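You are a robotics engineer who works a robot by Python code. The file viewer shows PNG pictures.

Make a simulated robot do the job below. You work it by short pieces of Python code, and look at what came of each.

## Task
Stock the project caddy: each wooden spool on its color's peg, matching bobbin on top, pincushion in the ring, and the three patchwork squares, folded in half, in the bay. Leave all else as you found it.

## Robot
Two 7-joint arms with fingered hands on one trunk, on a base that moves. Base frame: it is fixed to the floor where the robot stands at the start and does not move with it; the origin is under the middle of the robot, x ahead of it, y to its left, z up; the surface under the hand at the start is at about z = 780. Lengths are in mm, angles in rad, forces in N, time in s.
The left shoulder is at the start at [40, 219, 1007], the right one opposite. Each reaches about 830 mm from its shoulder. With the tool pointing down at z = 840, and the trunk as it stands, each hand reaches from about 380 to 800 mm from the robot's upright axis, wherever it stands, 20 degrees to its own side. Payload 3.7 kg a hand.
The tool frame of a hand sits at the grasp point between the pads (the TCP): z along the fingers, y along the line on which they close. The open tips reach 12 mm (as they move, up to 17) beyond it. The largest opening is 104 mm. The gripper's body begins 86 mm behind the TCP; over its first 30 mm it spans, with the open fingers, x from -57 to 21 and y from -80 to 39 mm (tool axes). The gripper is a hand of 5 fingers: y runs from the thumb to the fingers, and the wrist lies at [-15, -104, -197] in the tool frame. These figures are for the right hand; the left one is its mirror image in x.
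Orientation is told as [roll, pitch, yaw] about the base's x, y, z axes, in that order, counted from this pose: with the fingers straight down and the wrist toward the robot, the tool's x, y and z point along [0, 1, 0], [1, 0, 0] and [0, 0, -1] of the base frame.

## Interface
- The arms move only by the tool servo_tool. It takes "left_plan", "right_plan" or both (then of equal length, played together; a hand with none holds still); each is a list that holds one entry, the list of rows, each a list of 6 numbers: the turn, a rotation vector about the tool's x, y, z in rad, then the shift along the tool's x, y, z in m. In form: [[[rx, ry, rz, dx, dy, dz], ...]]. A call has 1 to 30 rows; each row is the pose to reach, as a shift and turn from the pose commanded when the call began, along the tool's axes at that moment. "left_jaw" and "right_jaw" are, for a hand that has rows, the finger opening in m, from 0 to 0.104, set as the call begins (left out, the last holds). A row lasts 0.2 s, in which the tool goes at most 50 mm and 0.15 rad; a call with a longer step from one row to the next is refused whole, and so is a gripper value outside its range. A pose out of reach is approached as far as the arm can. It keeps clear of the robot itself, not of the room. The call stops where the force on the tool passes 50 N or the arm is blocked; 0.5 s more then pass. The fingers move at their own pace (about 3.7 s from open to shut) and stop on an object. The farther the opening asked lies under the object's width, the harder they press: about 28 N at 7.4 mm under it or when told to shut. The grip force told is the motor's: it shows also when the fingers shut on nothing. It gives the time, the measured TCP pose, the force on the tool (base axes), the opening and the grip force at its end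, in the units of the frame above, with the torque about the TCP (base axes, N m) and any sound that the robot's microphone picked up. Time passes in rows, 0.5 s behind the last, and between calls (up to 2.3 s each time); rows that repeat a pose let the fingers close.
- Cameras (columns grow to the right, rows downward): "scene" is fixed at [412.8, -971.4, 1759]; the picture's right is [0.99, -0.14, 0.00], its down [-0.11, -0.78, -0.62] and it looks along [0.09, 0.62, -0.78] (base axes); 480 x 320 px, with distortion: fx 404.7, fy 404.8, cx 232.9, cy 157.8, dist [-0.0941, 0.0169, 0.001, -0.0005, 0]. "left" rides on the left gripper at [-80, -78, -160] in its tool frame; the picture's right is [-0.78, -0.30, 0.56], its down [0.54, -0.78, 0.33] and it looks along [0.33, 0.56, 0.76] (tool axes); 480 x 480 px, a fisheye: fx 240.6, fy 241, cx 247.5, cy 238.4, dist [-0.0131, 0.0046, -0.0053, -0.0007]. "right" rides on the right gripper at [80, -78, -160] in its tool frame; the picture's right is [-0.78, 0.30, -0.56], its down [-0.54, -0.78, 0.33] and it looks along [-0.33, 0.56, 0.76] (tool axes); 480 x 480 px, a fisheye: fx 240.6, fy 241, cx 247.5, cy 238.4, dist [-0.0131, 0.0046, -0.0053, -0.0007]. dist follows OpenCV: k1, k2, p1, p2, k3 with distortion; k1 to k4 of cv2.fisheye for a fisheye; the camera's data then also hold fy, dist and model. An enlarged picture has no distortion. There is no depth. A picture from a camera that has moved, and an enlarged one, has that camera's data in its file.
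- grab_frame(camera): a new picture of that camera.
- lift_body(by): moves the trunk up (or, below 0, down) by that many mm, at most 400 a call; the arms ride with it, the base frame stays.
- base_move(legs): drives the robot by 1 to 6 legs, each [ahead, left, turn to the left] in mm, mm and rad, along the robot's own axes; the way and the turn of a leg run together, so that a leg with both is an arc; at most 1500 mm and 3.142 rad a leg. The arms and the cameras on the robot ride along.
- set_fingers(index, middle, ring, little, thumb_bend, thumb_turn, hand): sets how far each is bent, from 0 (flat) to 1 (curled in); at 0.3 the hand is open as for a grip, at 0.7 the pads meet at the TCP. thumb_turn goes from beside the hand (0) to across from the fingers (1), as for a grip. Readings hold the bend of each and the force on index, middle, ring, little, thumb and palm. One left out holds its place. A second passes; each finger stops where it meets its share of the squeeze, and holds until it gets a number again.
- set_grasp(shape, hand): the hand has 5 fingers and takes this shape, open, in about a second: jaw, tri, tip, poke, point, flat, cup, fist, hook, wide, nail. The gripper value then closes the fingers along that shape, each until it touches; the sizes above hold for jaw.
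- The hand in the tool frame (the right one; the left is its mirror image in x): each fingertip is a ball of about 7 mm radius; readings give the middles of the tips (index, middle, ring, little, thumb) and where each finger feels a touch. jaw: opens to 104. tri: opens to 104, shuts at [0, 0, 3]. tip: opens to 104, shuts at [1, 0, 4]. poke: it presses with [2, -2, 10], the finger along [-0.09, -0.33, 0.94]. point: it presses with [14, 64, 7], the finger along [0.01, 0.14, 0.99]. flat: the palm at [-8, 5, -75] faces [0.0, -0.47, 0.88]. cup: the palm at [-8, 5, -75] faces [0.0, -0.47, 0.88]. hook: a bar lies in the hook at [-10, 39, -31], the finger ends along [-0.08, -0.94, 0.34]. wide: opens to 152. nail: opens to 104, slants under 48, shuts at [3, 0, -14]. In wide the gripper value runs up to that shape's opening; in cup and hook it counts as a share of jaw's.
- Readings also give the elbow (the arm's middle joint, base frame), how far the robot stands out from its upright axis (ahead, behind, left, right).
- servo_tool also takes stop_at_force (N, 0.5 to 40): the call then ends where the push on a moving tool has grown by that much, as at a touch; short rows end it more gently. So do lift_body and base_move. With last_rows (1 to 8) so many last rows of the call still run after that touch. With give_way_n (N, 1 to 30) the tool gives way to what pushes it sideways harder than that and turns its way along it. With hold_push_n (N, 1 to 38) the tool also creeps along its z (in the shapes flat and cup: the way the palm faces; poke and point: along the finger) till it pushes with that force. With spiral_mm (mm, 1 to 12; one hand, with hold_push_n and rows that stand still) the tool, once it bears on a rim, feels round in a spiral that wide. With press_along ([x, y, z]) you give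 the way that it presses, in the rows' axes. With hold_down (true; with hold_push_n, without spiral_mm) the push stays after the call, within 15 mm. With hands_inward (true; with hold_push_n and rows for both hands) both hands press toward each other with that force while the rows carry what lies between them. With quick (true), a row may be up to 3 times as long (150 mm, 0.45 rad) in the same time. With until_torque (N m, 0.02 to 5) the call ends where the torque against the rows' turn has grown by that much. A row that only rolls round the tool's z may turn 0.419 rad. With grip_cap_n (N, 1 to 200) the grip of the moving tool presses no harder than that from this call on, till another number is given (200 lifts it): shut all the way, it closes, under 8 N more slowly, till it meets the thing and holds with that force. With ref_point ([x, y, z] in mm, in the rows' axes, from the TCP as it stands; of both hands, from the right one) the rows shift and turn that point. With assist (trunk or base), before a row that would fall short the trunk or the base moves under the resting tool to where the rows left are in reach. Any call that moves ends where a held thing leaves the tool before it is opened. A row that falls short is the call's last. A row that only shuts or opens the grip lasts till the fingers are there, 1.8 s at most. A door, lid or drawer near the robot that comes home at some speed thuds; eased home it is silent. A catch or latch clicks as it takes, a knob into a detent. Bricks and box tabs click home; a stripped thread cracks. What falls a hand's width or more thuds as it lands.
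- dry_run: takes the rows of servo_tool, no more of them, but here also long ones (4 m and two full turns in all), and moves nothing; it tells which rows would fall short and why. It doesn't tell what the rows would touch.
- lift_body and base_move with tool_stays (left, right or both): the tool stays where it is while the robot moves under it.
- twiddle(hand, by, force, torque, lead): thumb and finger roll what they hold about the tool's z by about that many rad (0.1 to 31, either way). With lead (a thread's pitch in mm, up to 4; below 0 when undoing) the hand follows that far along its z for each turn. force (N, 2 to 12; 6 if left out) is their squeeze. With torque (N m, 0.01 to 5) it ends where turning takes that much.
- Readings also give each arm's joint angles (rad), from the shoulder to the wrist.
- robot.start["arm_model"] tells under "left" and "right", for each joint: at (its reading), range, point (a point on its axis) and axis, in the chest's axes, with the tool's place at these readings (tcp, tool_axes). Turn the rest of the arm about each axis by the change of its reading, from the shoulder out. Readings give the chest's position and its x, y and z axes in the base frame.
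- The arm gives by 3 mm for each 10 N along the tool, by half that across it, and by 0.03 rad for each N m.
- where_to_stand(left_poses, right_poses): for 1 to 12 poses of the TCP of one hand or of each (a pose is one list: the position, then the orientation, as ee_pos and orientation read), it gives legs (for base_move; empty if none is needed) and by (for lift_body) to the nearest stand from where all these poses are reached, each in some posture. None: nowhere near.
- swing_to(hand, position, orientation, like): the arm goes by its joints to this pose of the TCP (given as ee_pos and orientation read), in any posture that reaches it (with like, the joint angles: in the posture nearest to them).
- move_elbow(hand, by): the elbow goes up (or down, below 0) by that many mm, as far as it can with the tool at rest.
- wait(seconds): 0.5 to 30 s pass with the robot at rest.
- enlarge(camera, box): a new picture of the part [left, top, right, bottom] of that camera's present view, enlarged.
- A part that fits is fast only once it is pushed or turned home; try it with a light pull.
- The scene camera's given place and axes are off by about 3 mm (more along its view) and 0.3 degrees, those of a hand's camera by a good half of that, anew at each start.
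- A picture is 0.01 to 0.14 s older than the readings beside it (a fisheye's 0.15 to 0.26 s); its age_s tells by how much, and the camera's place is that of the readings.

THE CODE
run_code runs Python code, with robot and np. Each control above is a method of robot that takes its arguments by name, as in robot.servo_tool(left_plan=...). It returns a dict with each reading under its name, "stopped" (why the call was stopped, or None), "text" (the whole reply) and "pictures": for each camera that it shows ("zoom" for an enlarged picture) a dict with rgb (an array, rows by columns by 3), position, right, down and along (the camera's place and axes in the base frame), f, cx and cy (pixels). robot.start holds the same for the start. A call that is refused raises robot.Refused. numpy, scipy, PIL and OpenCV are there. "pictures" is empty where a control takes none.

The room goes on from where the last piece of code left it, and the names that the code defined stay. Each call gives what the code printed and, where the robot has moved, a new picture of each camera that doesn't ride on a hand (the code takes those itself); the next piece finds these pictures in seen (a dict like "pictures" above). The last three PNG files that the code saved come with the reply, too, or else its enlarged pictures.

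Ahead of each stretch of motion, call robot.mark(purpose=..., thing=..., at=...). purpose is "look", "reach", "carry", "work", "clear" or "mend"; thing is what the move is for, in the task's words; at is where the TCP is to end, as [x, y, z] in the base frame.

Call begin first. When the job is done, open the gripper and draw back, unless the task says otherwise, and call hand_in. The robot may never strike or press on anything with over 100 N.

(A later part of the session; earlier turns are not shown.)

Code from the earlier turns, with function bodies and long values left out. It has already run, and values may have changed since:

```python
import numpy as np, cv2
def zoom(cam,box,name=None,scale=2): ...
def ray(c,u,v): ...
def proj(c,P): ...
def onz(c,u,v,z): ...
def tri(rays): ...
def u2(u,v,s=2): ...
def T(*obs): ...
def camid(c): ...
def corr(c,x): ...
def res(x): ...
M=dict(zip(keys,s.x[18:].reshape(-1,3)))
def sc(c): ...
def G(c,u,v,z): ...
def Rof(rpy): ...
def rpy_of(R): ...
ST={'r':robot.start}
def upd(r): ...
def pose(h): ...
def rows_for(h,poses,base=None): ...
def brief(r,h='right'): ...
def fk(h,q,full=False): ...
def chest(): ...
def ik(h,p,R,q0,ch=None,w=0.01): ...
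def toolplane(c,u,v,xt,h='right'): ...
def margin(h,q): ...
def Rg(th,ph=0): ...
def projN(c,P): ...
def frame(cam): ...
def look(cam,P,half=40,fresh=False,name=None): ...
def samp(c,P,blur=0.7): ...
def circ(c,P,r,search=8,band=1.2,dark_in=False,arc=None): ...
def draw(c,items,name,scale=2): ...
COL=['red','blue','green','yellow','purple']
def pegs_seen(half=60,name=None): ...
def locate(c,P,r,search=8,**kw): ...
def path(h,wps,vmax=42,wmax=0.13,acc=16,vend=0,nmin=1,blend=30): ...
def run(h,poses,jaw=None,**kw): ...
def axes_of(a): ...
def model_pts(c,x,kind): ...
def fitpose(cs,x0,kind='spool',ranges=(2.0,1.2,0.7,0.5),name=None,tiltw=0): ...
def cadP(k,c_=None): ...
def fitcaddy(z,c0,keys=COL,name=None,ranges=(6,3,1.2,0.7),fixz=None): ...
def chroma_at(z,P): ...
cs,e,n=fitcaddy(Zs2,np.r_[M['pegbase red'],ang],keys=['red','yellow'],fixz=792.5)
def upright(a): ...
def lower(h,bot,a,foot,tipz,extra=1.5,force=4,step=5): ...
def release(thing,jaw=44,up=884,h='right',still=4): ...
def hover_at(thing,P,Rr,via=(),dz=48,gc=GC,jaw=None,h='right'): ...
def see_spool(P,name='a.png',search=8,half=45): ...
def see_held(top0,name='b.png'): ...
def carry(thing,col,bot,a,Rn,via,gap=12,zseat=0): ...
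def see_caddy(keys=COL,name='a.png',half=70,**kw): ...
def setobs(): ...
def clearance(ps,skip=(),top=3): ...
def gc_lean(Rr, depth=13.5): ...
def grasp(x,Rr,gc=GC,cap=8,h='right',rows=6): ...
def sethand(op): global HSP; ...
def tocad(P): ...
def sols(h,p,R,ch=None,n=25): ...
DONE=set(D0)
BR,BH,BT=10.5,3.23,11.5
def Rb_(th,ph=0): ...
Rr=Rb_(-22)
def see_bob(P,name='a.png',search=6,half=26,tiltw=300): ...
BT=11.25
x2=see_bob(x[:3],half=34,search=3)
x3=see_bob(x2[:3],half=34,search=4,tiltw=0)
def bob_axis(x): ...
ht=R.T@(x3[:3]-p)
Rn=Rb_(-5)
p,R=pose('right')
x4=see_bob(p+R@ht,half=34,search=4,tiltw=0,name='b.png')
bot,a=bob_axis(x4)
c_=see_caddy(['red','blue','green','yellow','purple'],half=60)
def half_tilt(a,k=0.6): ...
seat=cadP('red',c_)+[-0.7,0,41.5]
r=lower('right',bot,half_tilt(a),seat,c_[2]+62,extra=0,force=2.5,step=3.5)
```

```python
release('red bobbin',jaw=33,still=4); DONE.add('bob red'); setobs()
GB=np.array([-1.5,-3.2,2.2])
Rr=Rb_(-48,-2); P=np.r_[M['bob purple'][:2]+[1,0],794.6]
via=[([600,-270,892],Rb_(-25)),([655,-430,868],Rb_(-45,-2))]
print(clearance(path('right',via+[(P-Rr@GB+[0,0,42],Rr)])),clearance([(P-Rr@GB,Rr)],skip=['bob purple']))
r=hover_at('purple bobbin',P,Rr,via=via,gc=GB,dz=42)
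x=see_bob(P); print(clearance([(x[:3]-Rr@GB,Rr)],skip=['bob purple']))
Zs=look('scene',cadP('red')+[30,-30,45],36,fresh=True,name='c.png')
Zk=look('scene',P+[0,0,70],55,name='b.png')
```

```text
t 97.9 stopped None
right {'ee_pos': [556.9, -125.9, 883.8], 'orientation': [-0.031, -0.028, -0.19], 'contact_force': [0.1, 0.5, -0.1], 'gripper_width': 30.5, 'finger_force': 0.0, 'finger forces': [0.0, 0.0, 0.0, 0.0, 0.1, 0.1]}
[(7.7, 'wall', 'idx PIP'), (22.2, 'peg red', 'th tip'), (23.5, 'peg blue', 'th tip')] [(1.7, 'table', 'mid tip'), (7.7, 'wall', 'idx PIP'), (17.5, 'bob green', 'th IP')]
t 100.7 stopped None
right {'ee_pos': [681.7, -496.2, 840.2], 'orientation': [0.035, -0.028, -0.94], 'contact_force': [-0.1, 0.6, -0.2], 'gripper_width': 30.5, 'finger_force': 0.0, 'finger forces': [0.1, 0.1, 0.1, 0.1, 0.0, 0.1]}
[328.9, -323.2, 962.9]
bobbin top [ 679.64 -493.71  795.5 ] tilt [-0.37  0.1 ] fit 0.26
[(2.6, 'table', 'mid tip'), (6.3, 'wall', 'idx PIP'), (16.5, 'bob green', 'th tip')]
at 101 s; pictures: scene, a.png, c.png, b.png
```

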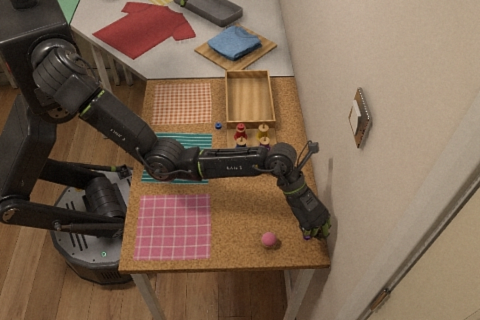

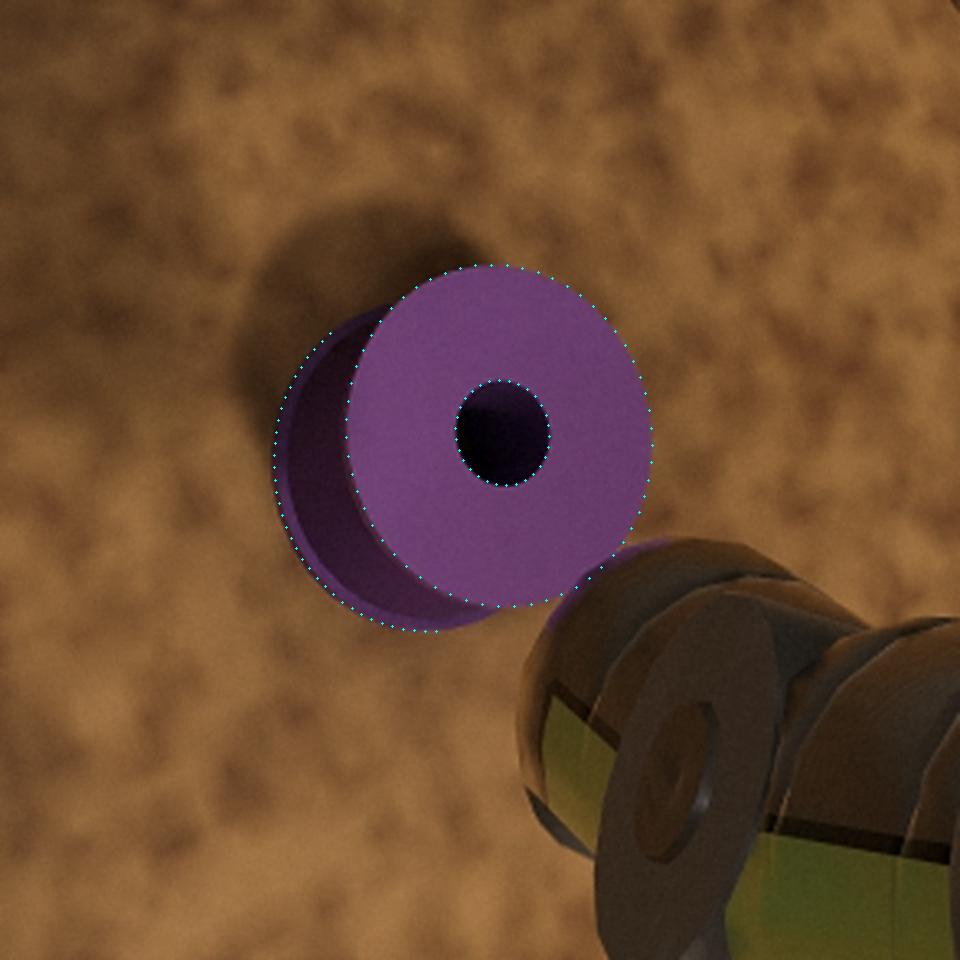

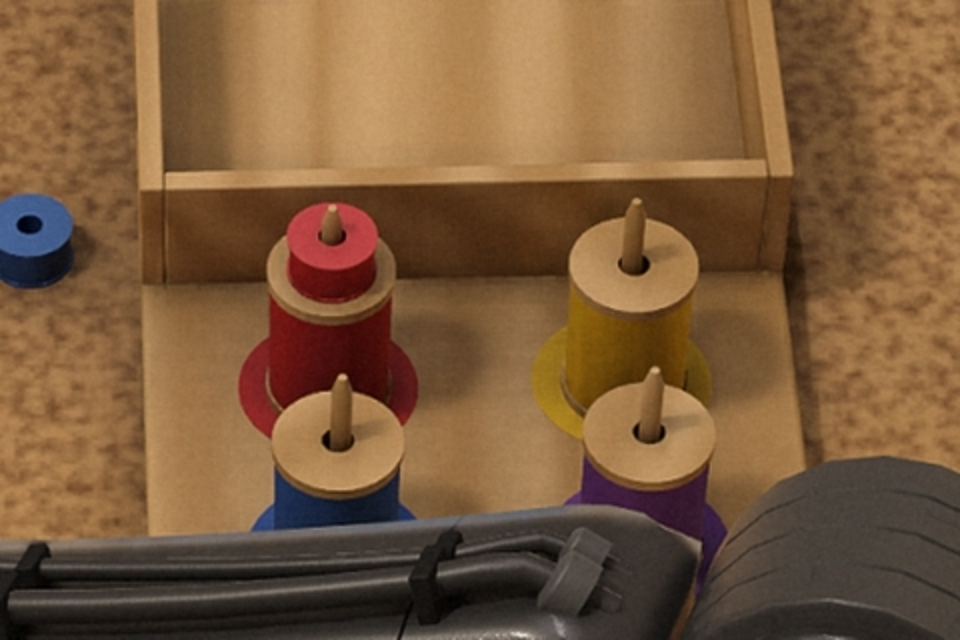

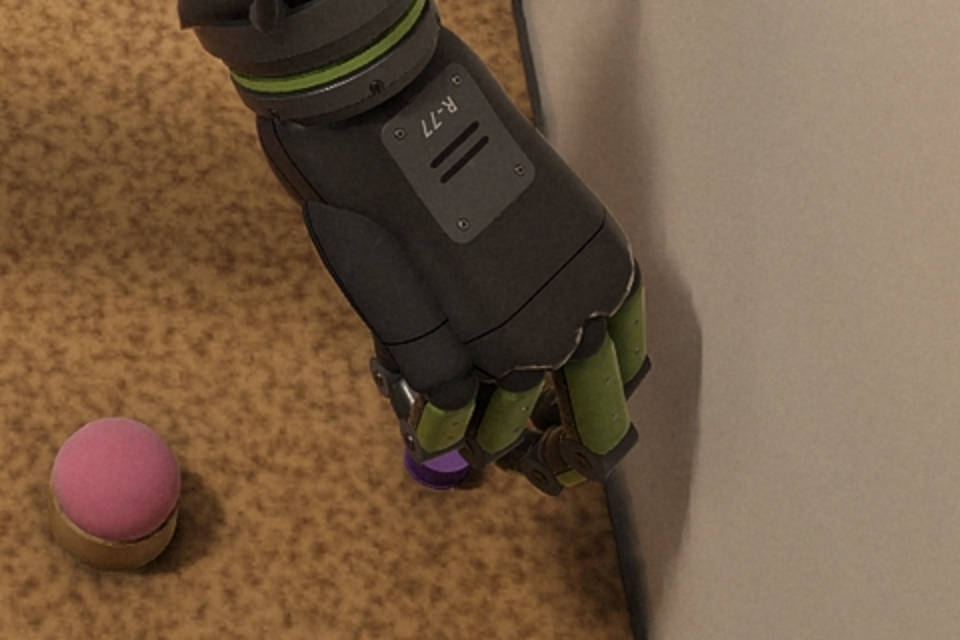

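```python
def grasp_bob(x,Rr,gb=GB,jaw=None):
    g=x[:3]-Rr@gb; g[2]=x[2]; p,R=pose('right')
    ds=list(np.linspace(p[2]-g[2]-4,9,6))+[5.5,3.2,1.8,0.6]
    run('right',[(g+[0,0,d],Rr) for d in ds],stop_at_force=2.0,jaw=jaw)
    p,R=pose('right'); r=run('right',[(p,R)]*6,jaw=0,grip_cap_n=5)
    x3=see_bob(x[:3],half=34,search=4,tiltw=100,name='c.png'); p,R=pose('right'); ht=R.T@(x3[:3]-p); print('in hand',ht)
    return x3,ht
def over_peg(col,ht,keys=COL):
    p,R=pose('right'); x4=see_bob(p+R@ht,half=34,search=4,tiltw=0,name='b.png'); print('in hand',R.T@(x4[:3]-p)); bot,a=bob_axis(x4)
    c_=see_caddy(keys,half=62); print('tip - bottom',cadP(col,c_)+[0,0,62]-bot)
    look('scene',cadP(col)+[0,0,65],24,fresh=True,name='c.png'); return bot,a,c_
x3,ht=grasp_bob(x,Rr,jaw=34)
assert np.linalg.norm(ht-[-2.5,-3.3,0.3])<3.5 and ST['r']['right_finger_force']>3
p,R=pose('right')
carry('purple bobbin','purple',x3[:3]-[0,0,BT],np.array([0,0,1.]),Rb_(-10),[(p+[-5,0,45],Rr),([640,-330,888],Rb_(-28))],gap=10,zseat=41.5)
bot,a,c_=over_peg('purple',ht)
```

```text
t 103.2 stopped None
right {'ee_pos': [682.8, -495.4, 796.1], 'orientation': [0.035, -0.027, -0.948], 'contact_force': [0.0, 0.4, 0.2], 'gripper_width': 30.8, 'finger_force': 0.0, 'finger forces': [0.0, 0.1, 0.0, 0.0, 0.1, 0.1]}
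t 105.5 stopped None
right {'ee_pos': [682.9, -495.5, 796.2], 'orientation': [0.035, -0.027, -0.948], 'contact_force': [0.0, 0.4, 0.0], 'gripper_width': 11.2, 'finger_force': 4.5, 'finger forces': [1.8, 3.6, 0.1, 0.0, 5.1, 0.0]}
   > right_touch: [[4.7, 7.1, 3.9], [-6.5, 8.9, 3.9], -, -, [-0.3, -10.3, 2.0]]
bobbin top [ 681.06 -494.6   795.68] tilt [-0.12 -1.42] fit 0.43
in hand [-0.98 -1.82  0.44]
t 108.3 stopped None
right {'ee_pos': [619.9, -186.3, 877.1], 'orientation': [0.004, -0.03, -0.283], 'contact_force': [0.1, 0.5, -0.2], 'gripper_width': 10.4, 'finger_force': 4.9, 'finger forces': [2.2, 4.4, 0.0, 0.0, 5.7, 0.0]}
   > right_touch: [[5.3, 6.7, 3.7], [-6.9, 8.5, 3.5], -, -, [-0.8, -10.2, 4.8]]
[284.9, -234.2, 890.9]
bobbin top [ 617.12 -186.75  876.57] tilt [-0.69 -1.68] fit 0.34
in hand [-1.21 -2.56  0.45]
caddy [ 554.62 -127.46  794.65] -6.22 0.1 {'red': 49, 'blue': 49, 'green': 32, 'yellow': 39, 'purple': 52}
tip - bottom [ 1.32 -0.32 -8.67]
at 108 s; pictures: scene, b.png, a.png, c.png
```

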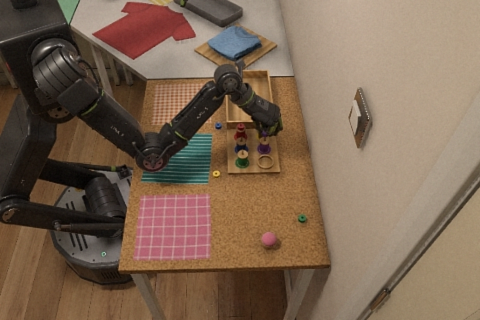

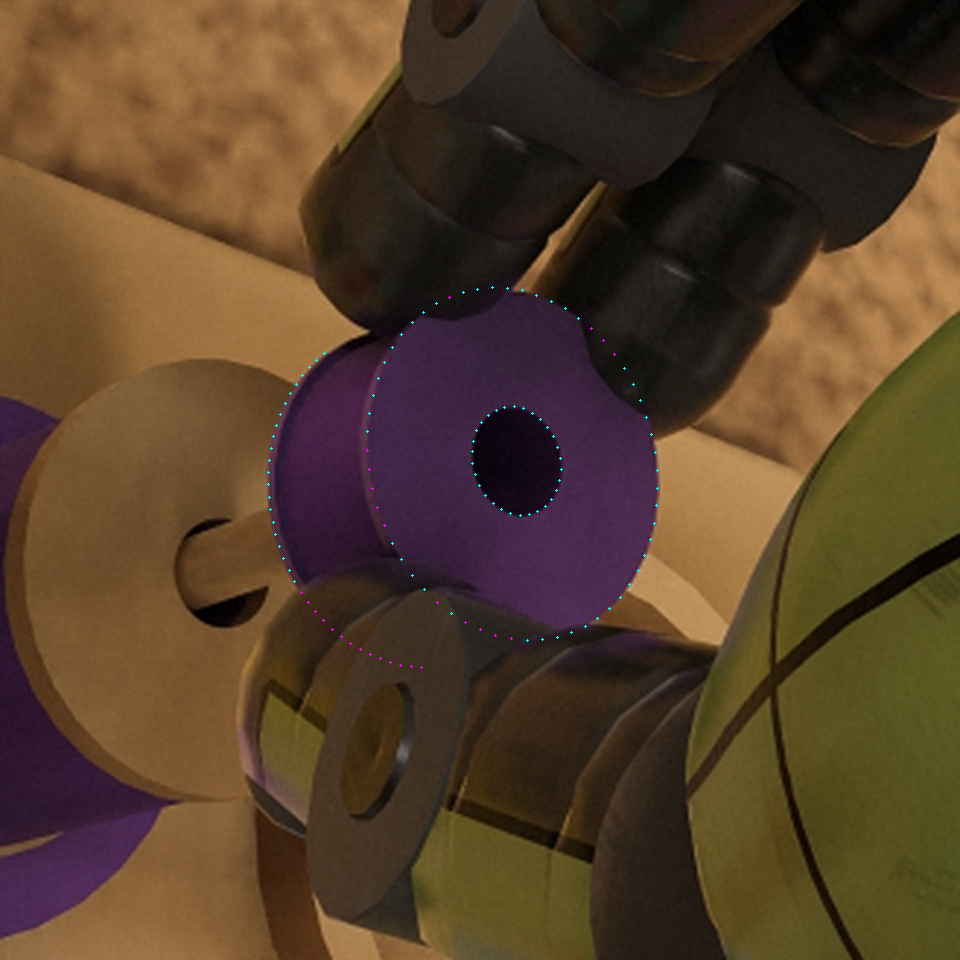

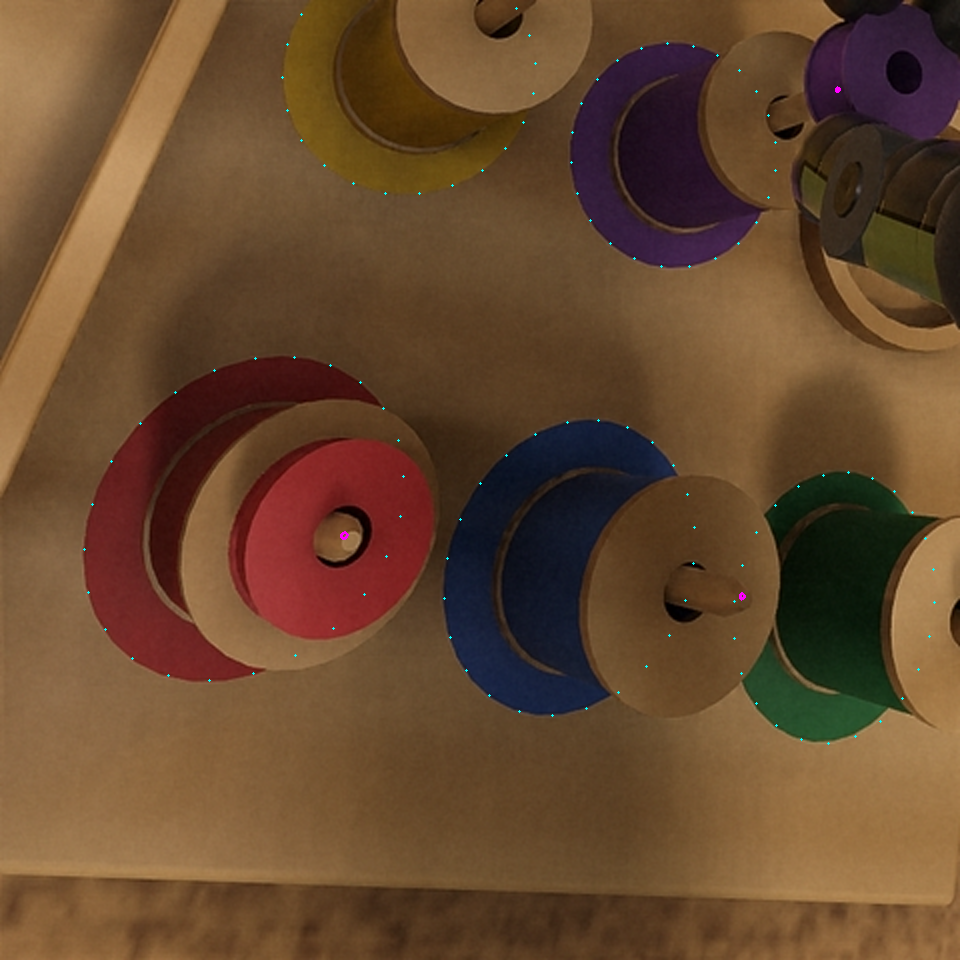

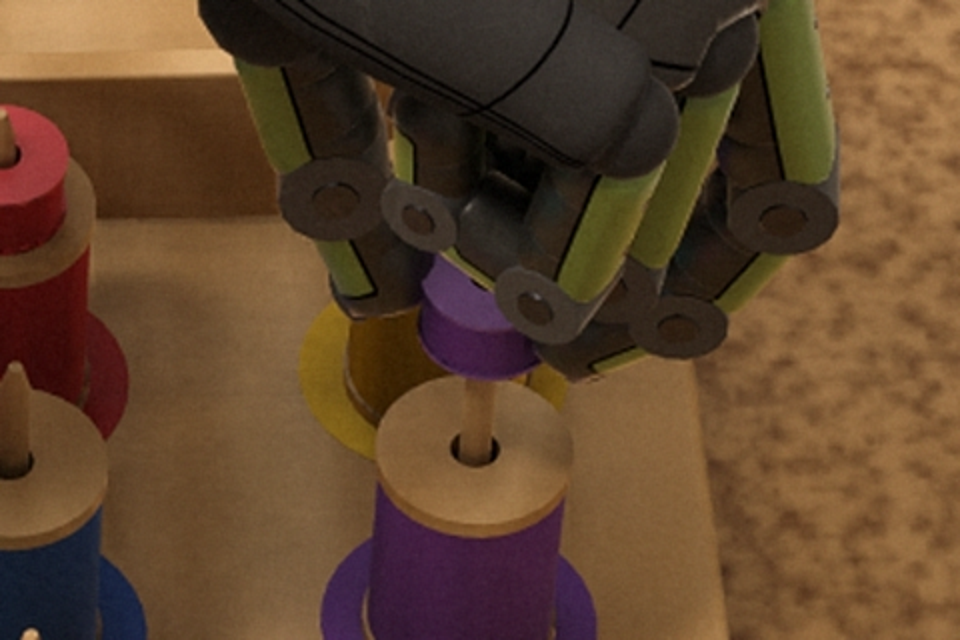

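```python
def seat_bob(col,bot,a,c_,bias=(-1.0,-0.1)):
    seat=cadP(col,c_)+[bias[0],bias[1],41.5]
    r=lower('right',bot,half_tilt(a),seat,c_[2]+62,extra=-0.8,force=2.5,step=3.5)
    look('scene',seat+[0,0,10],24,fresh=True,name='c.png'); look('right',seat+[0,0,8],40,fresh=True,name='a.png')
seat_bob('purple',bot,a,c_)
```

```text
t 110.4 stopped None
right {'ee_pos': [620.1, -186.5, 850.0], 'orientation': [-0.019, -0.025, -0.283], 'contact_force': [-0.1, 0.7, 1.6], 'gripper_width': 10.9, 'finger_force': 4.7, 'finger forces': [1.5, 4.3, 0.1, 0.1, 6.0, 0.1]}
   > right_touch: [[5.6, 7.3, 3.6], [-7.4, 9.4, 4.6], -, -, [1.5, -10.5, 3.9]]
bottom above foot [-0.26 -0.02  2.11]
at 110 s; pictures: scene, c.png, a.png
```

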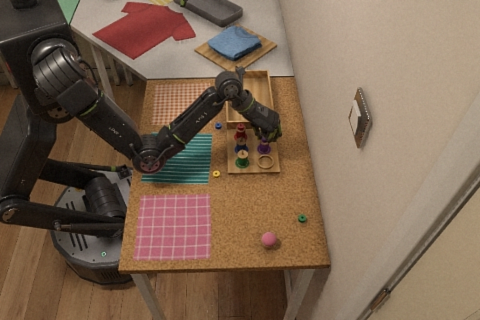

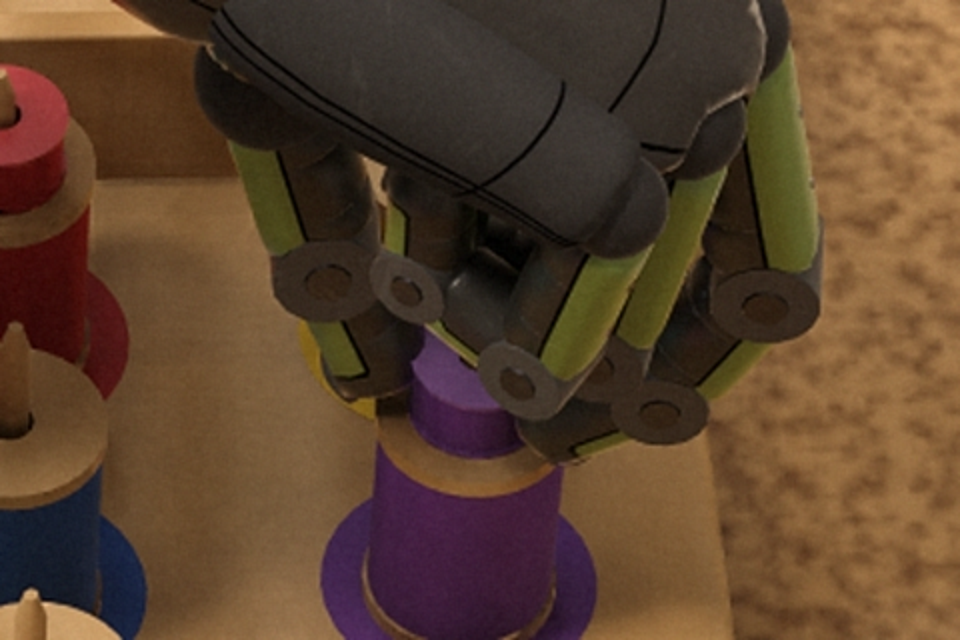

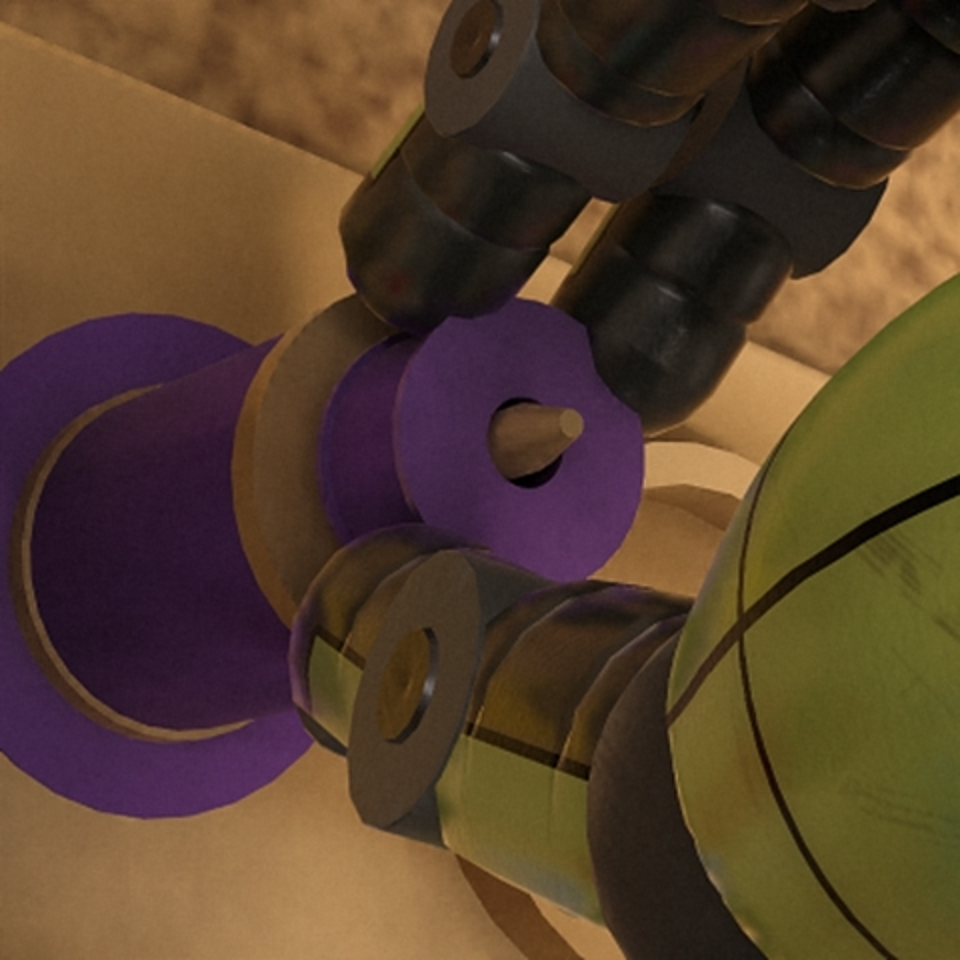

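```python
release('purple bobbin',jaw=35,still=4); DONE.add('bob purple'); setobs()
Rr=Rb_(-38); P=np.r_[M['bob green'][:2]+[2,0.6],795.2]
via=[([645,-330,880],Rb_(-28))]
c=clearance(path('right',via+[(P-Rr@GB+[0,0,42],Rr)])); print(c); assert c[0][0]>5
r=hover_at('green bobbin',P,Rr,via=via,gc=GB,dz=42)
x=see_bob(P); assert np.linalg.norm(x[:3]-P)<4
x3,ht=grasp_bob(x,Rr)
assert np.linalg.norm(ht-[-2,-3,0.3])<3.5 and ST['r']['right_finger_force']>3
p,R=pose('right')
carry('green bobbin','green',x3[:3]-[0,0,BT],np.array([0,0,1.]),Rb_(-8),[(p+[-5,0,45],Rr),([605,-330,886],Rb_(-22))],gap=10,zseat=41.5)
bot,a,c_=over_peg('green',ht)
```

```text
t 113.1 stopped None
right {'ee_pos': [620.2, -186.7, 883.1], 'orientation': [-0.019, -0.025, -0.283], 'contact_force': [0.1, 0.5, 0.0], 'gripper_width': 37.0, 'finger_force': 0.0, 'finger forces': [0.0, 0.0, 0.0, 0.1, 0.0, 0.0]}
[(9.1, 'wall', 'idx PIP'), (21.8, 'peg purple', 'th tip'), (26.0, 'bob purple', 'th tip')]
t 115.3 stopped None
right {'ee_pos': [682.2, -442.3, 839.0], 'orientation': [0.0, -0.026, -0.774], 'contact_force': [0.2, 0.3, -0.4], 'gripper_width': 37.0, 'finger_force': 0.0, 'finger forces': [0.0, 0.1, 0.0, 0.1, 0.0, 0.1]}
[320.0, -306.9, 944.0]
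bobbin top [ 678.17 -441.04  794.78] tilt [-0.01  0.3 ] fit 0.26
t 117.8 stopped None
right {'ee_pos': [681.4, -441.3, 795.8], 'orientation': [-0.002, -0.026, -0.764], 'contact_force': [0.2, 0.6, -0.3], 'gripper_width': 37.0, 'finger_force': 0.0, 'finger forces': [0.1, 0.0, 0.0, 0.0, 0.0, 0.0]}
t 120.4 stopped None
right {'ee_pos': [681.4, -441.7, 795.8], 'orientation': [-0.002, -0.024, -0.763], 'contact_force': [-0.6, 0.9, 1.1], 'gripper_width': 14.6, 'finger_force': 4.1, 'finger forces': [1.3, 2.0, 0.0, 0.1, 4.4, 0.0]}
   > right_touch: [[3.9, 5.5, 4.1], [-8.8, 9.0, 2.8], -, -, [1.6, -14.1, 5.0]]
bobbin top [ 677.39 -441.59  794.  ] tilt [-0.51  0.94] fit 0.34
in hand [-2.68 -3.02  1.74]
t 122.9 stopped None
right {'ee_pos': [546.0, -229.0, 878.3], 'orientation': [0.004, -0.032, -0.251], 'contact_force': [0.1, 0.5, -0.4], 'gripper_width': 13.4, 'finger_force': 3.9, 'finger forces': [1.2, 2.2, 0.0, 0.0, 3.2, 0.1]}
   > right_touch: [[3.6, 6.1, 3.9], [-7.5, 8.2, 4.5], -, -, [-1.7, -11.5, 2.4]]
[227.9, -267.9, 870.0]
bobbin top [ 542.26 -231.09  876.31] tilt [ 1.41 -0.21] fit 0.49
in hand [-2.96 -3.17  1.88]
caddy [ 554.14 -126.57  796.22] -6.22 0.09 {'red': 42, 'blue': 38, 'green': 52, 'yellow': 53, 'purple': 49}
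tip - bottom [ 0.9   1.09 -6.84]
at 123 s; pictures: scene, b.png, a.png, c.png
```

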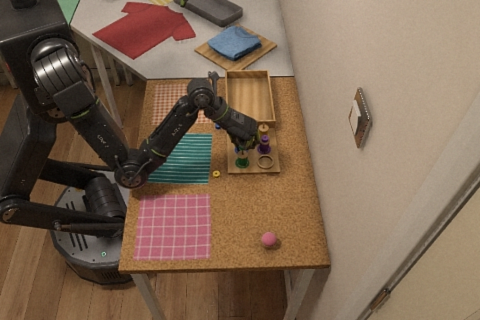

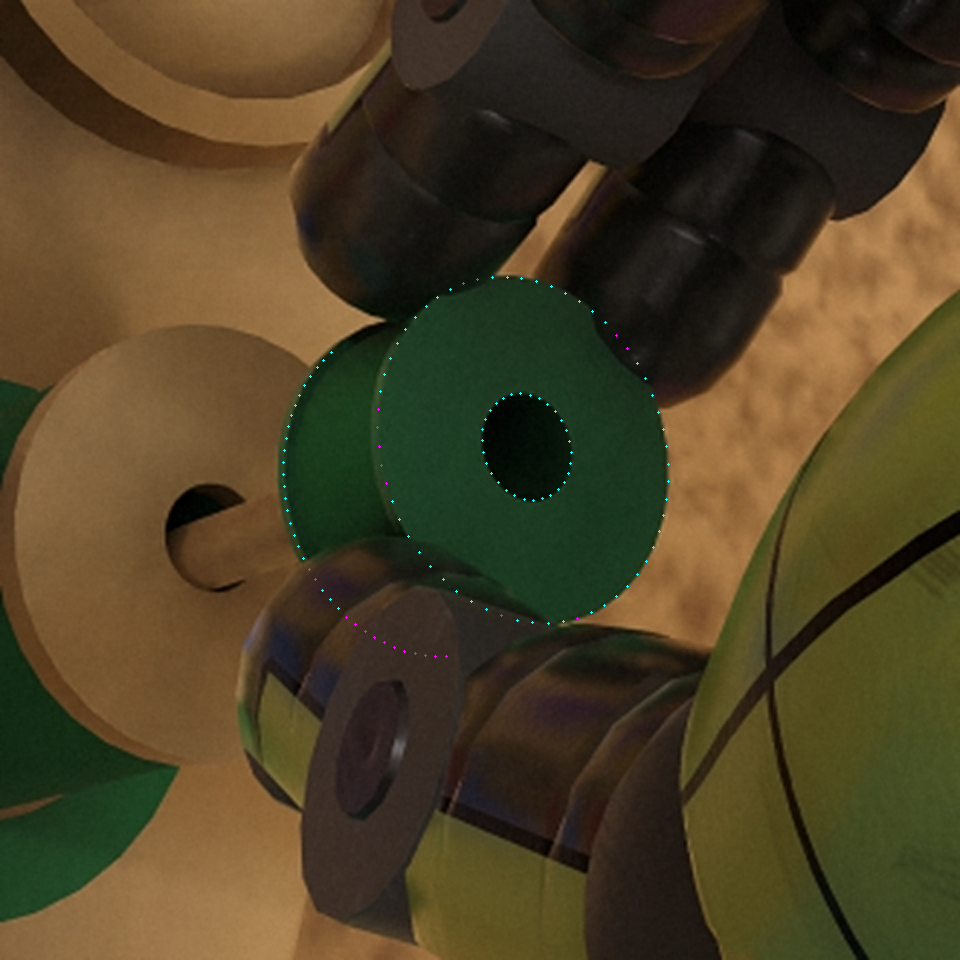

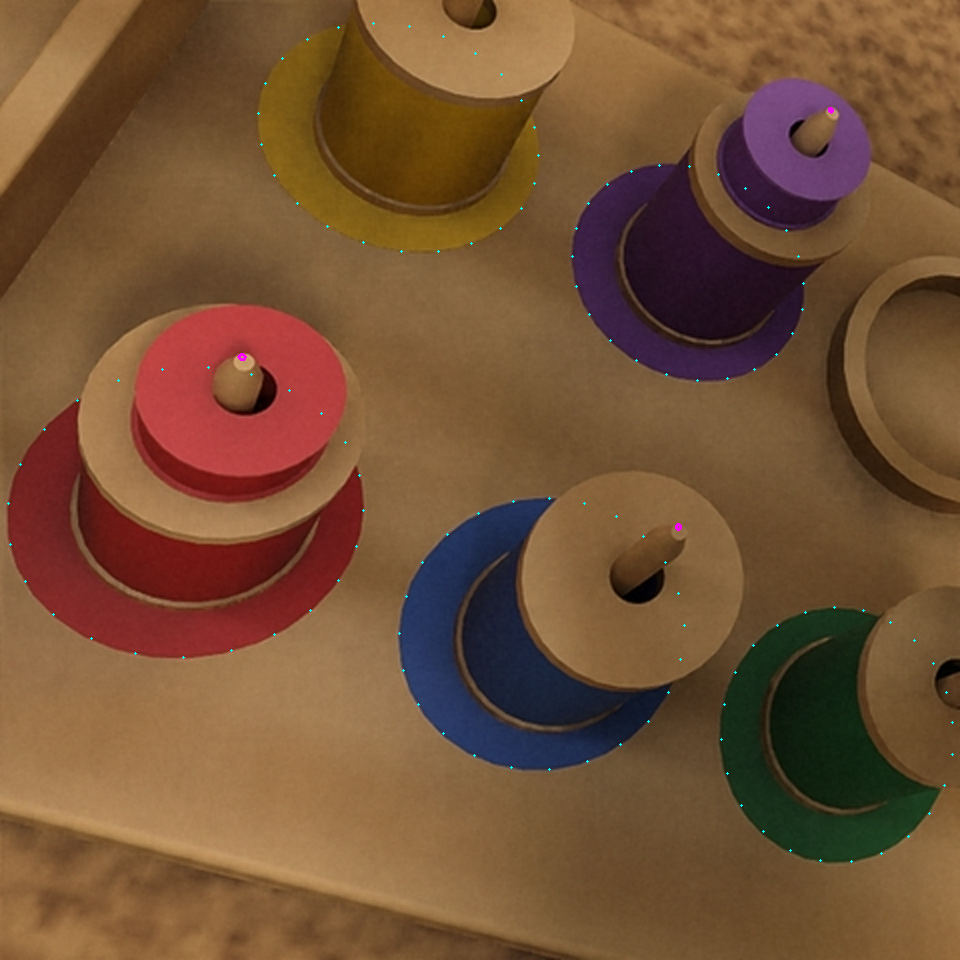

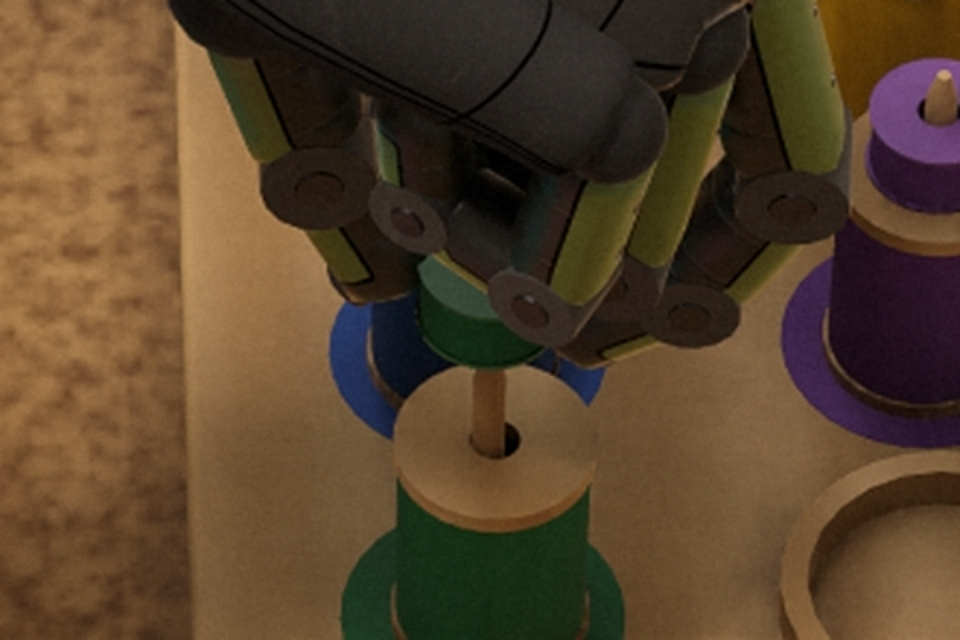

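```python
seat_bob('green',bot,a,c_,bias=(-0.4,0))
```

```text
t 125.1 stopped None
right {'ee_pos': [546.3, -227.9, 851.5], 'orientation': [0.007, -0.044, -0.251], 'contact_force': [0.1, -0.1, -0.5], 'gripper_width': 13.7, 'finger_force': 3.5, 'finger forces': [1.5, 2.6, 0.0, 0.0, 3.1, 0.0]}
   > right_touch: [[3.8, 8.0, 3.4], [-7.7, 8.5, 4.7], -, -, [-0.7, -11.0, 2.8]]
bottom above foot [-0.03  0.01  0.49]
at 125 s; pictures: scene, c.png, a.png
```

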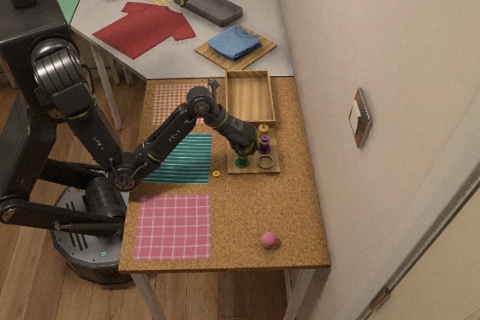

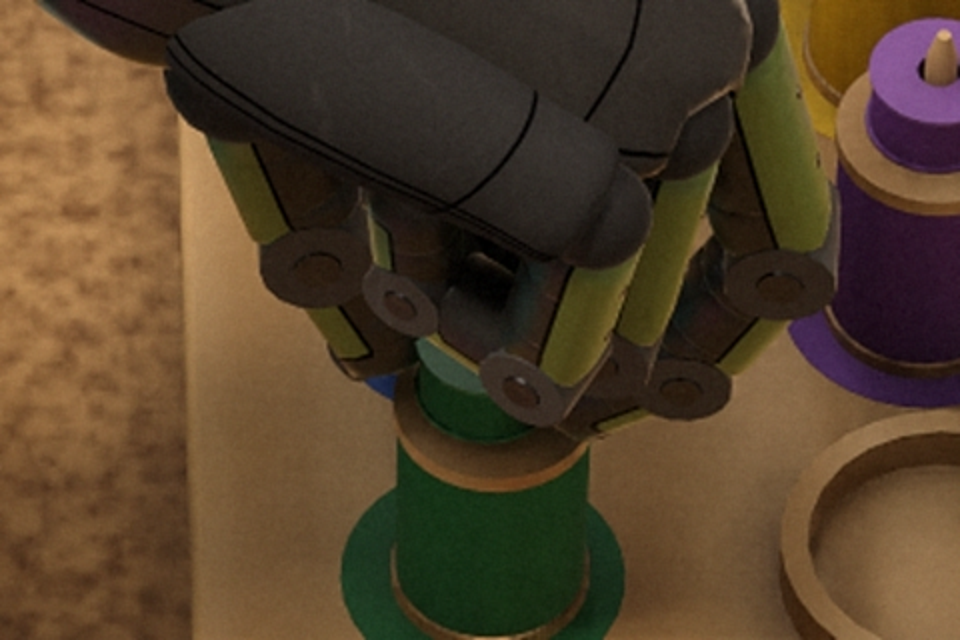

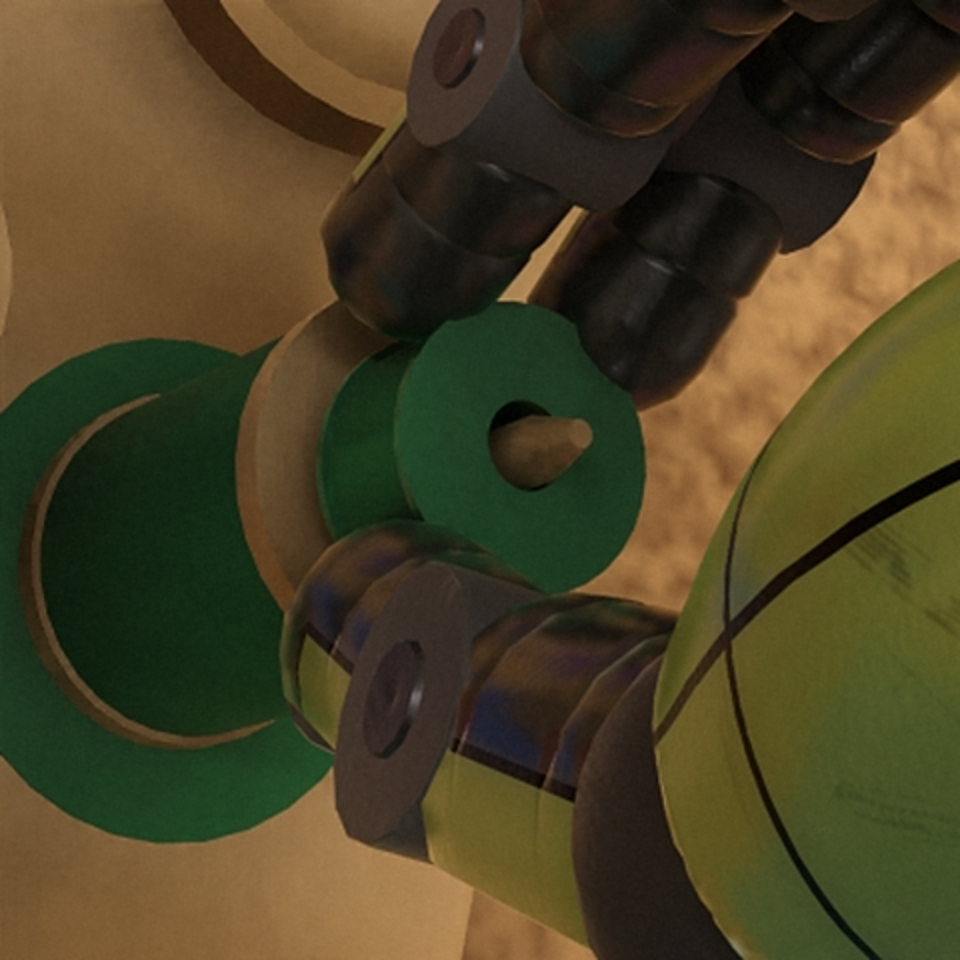

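```python
release('green bobbin',jaw=34,still=4); DONE.add('bob green'); setobs()
Rr=Rb_(45); P=np.r_[M['bob yellow'][:2]+[0.5,-0.5],795.2]
via=[([490,-252,880],Rb_(25))]
c=clearance(path('right',via+[(P-Rr@GB+[0,0,42],Rr)])); print(c,clearance([(P-Rr@GB+[0,0,d],Rr) for d in(0,15,30)],skip=['bob yellow'])); assert c[0][0]>5
r=hover_at('yellow bobbin',P,Rr,via=via,gc=GB,dz=42)
x=see_bob(P); assert np.linalg.norm(x[:3]-P)<4
x3,ht=grasp_bob(x,Rr)
assert np.linalg.norm(ht-[-2,-3,0.3])<3.5 and ST['r']['right_finger_force']>3
p,R=pose('right')
carry('yellow bobbin','yellow',x3[:3]-[0,0,BT],np.array([0,0,1.]),Rb_(15),[(p+[0,0,75],Rr),([505,-230,896],Rb_(37))],gap=10,zseat=41.5)
bot,a,c_=over_peg('yellow',ht)
```

```text
t 127.5 stopped None
right {'ee_pos': [546.7, -227.7, 884.2], 'orientation': [0.007, -0.046, -0.251], 'contact_force': [0.1, 0.4, -0.3], 'gripper_width': 34.2, 'finger_force': 0.0, 'finger forces': [0.1, 0.0, 0.0, 0.0, 0.0, 0.1]}
[(14.9, 'peg green', 'idx tip'), (22.4, 'bob green', 'mid DIP'), (25.3, 'sp green', 'mid DIP')] [(2.5, 'table', 'idx tip'), (10.6, 'sp green', 'mid PIP'), (14.9, 'bob green', 'mid PIP')]
t 129.8 stopped None
right {'ee_pos': [461.2, -257.3, 839.7], 'orientation': [-0.003, -0.027, 0.684], 'contact_force': [0.0, 0.4, -0.4], 'gripper_width': 34.2, 'finger_force': 0.0, 'finger forces': [0.1, 0.1, 0.1, 0.0, 0.0, 0.0]}
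[136.1, -348.1, 879.1]
bobbin top [ 459.47 -261.25  795.58] tilt [ 0.39 -0.41] fit 0.2
t 132.5 stopped None
right {'ee_pos': [460.8, -258.6, 795.4], 'orientation': [0.004, -0.021, 0.677], 'contact_force': [-0.1, 0.8, -0.2], 'gripper_width': 34.2, 'finger_force': 0.1, 'finger forces': [0.0, 0.1, 0.0, 0.1, 0.0, 0.0]}
t 135.1 stopped None
right {'ee_pos': [460.9, -258.8, 795.7], 'orientation': [0.004, -0.021, 0.677], 'contact_force': [0.1, 0.6, 0.0], 'gripper_width': 11.5, 'finger_force': 4.4, 'finger forces': [2.3, 3.2, 0.0, 0.0, 5.0, 0.0]}
   > right_touch: [[6.1, 6.5, 3.5], [-6.3, 9.3, 3.2], -, -, [0.5, -9.4, 3.1]]
bobbin top [ 458.62 -261.48  795.39] tilt [ 0.45 -0.3 ] fit 0.33
in hand [-0.66 -3.46  0.24]
t 137.5 stopped None
right {'ee_pos': [626.5, -133.9, 878.1], 'orientation': [0.0, -0.028, 0.154], 'contact_force': [0.0, 0.5, -0.4], 'gripper_width': 10.4, 'finger_force': 5.0, 'finger forces': [2.2, 3.5, 0.1, 0.0, 5.7, 0.0]}
   > right_touch: [[5.5, 7.4, 3.9], [-6.4, 9.1, 4.4], -, -, [1.1, -9.8, 2.9]]
[296.0, -254.1, 903.2]
bobbin top [ 624.73 -136.15  875.13] tilt [-0.2  -1.15] fit 0.25
in hand [-1.95 -2.18  2.91]
caddy [ 554.08 -128.3   793.9 ] -6.27 0.11 {'red': 49, 'blue': 45, 'green': 37, 'yellow': 34, 'purple': 39}
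tip - bottom [-1.11 -0.02 -7.99]
at 137 s; pictures: scene, b.png, a.png, c.png
```

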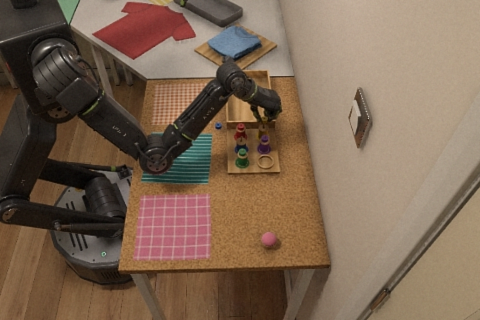

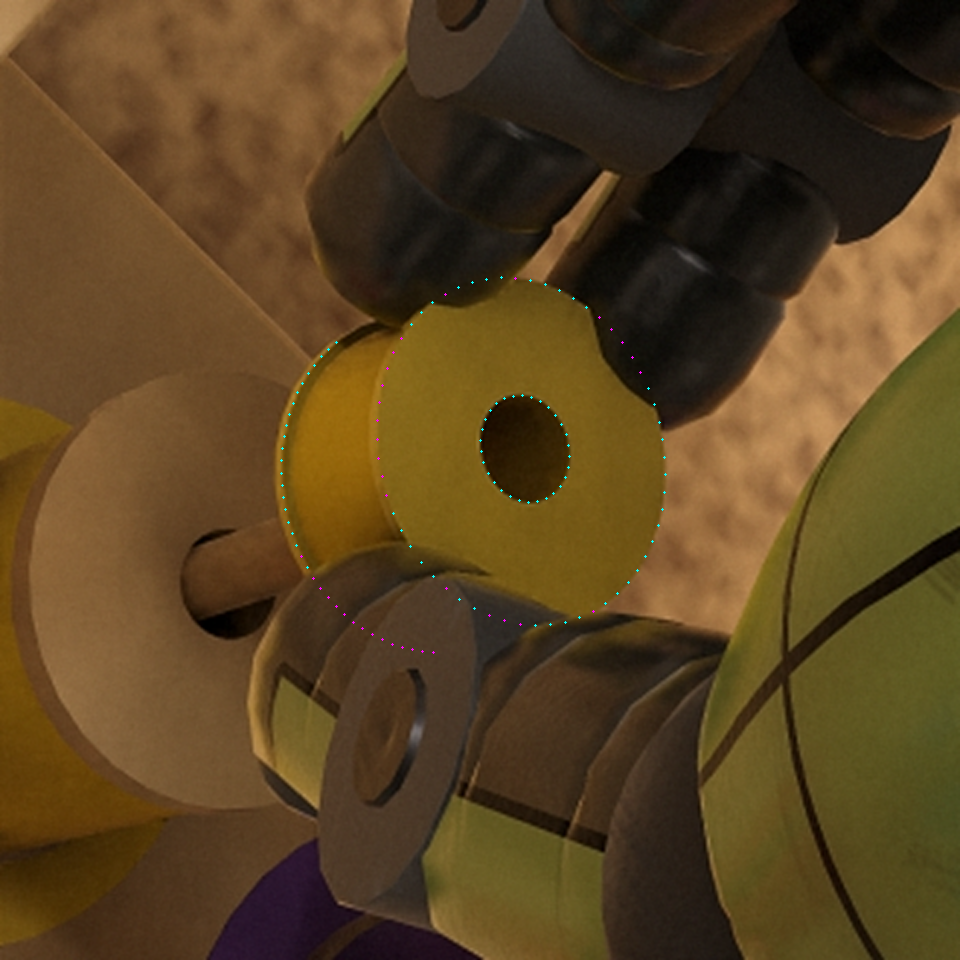

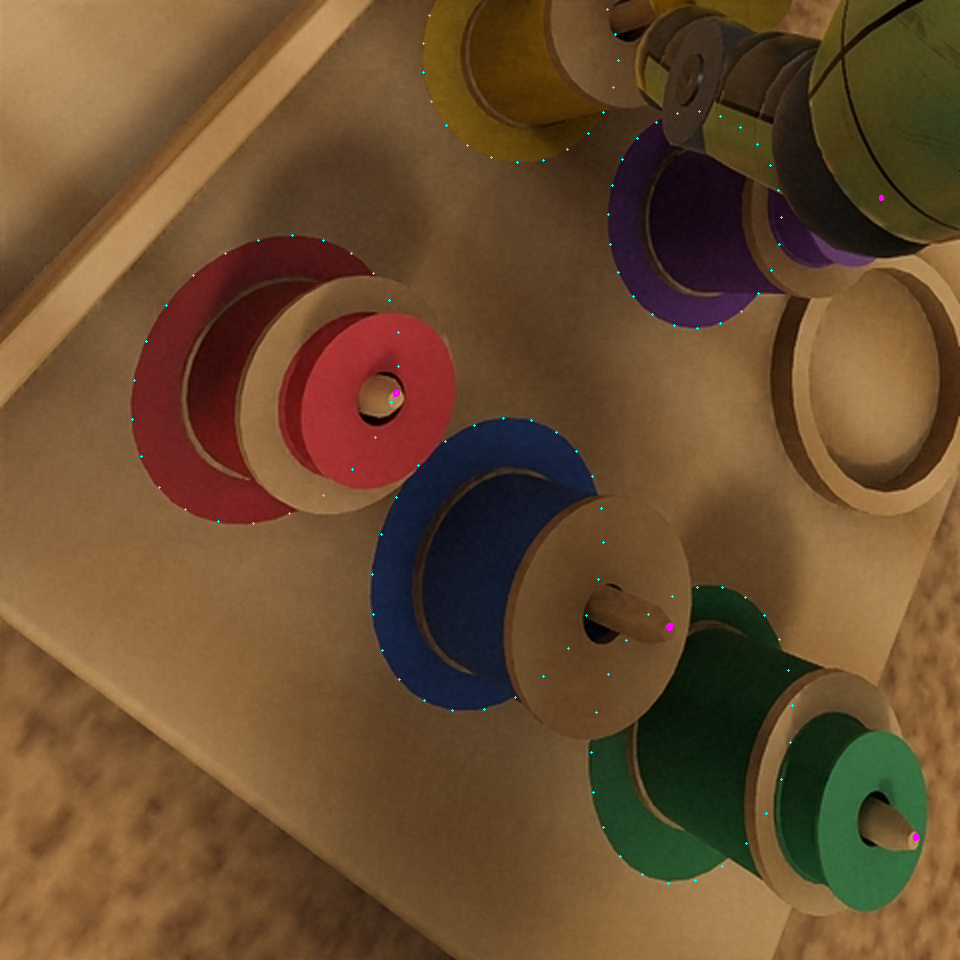

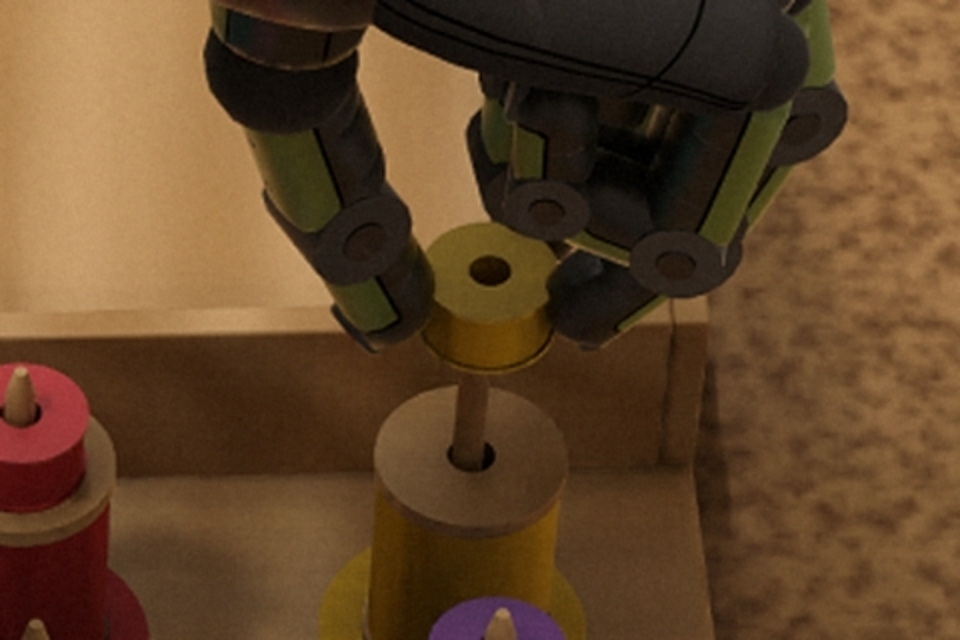

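```python
def both(col,top,c_,rh=BH):
    zs=sc(look('scene',top,24)); zh=look('right',top,34)
    Qs=circ(zs,top-c_[:3]+cs[:3],rh,search=4,dark_in=True)[0]; Qh=circ(zh,top,rh,search=2,dark_in=True)[0]
    rays=[(zs['position']-cadP(col,cs),(Qs-zs['position'])/np.linalg.norm(Qs-zs['position'])),(zh['position']-cadP(col,c_),(Qh-zh['position'])/np.linalg.norm(Qh-zh['position']))]
    P,e=tri(rays); print('bore top relative to peg foot',P,np.round(e,2)); return P
Pq=both('yellow',bot+BT*a,c_)
zs=sc(look('scene',cadP('red',cs)+[0,0,40],36)); print(fitcaddy(zs,cs,keys=['red','yellow','blue'],fixz=792.5))
```

```text
bore top relative to peg foot [ 1.14  0.02 81.84] [0.38 0.38]
(array([ 552.81, -127.35,  792.5 ,   -0.11]), 0.10876741783556909, {'red': 40, 'yellow': 18, 'blue': 0})
at 137 s; pictures: 287_zoom.png, 288_zoom.png, 289_zoom.png
```

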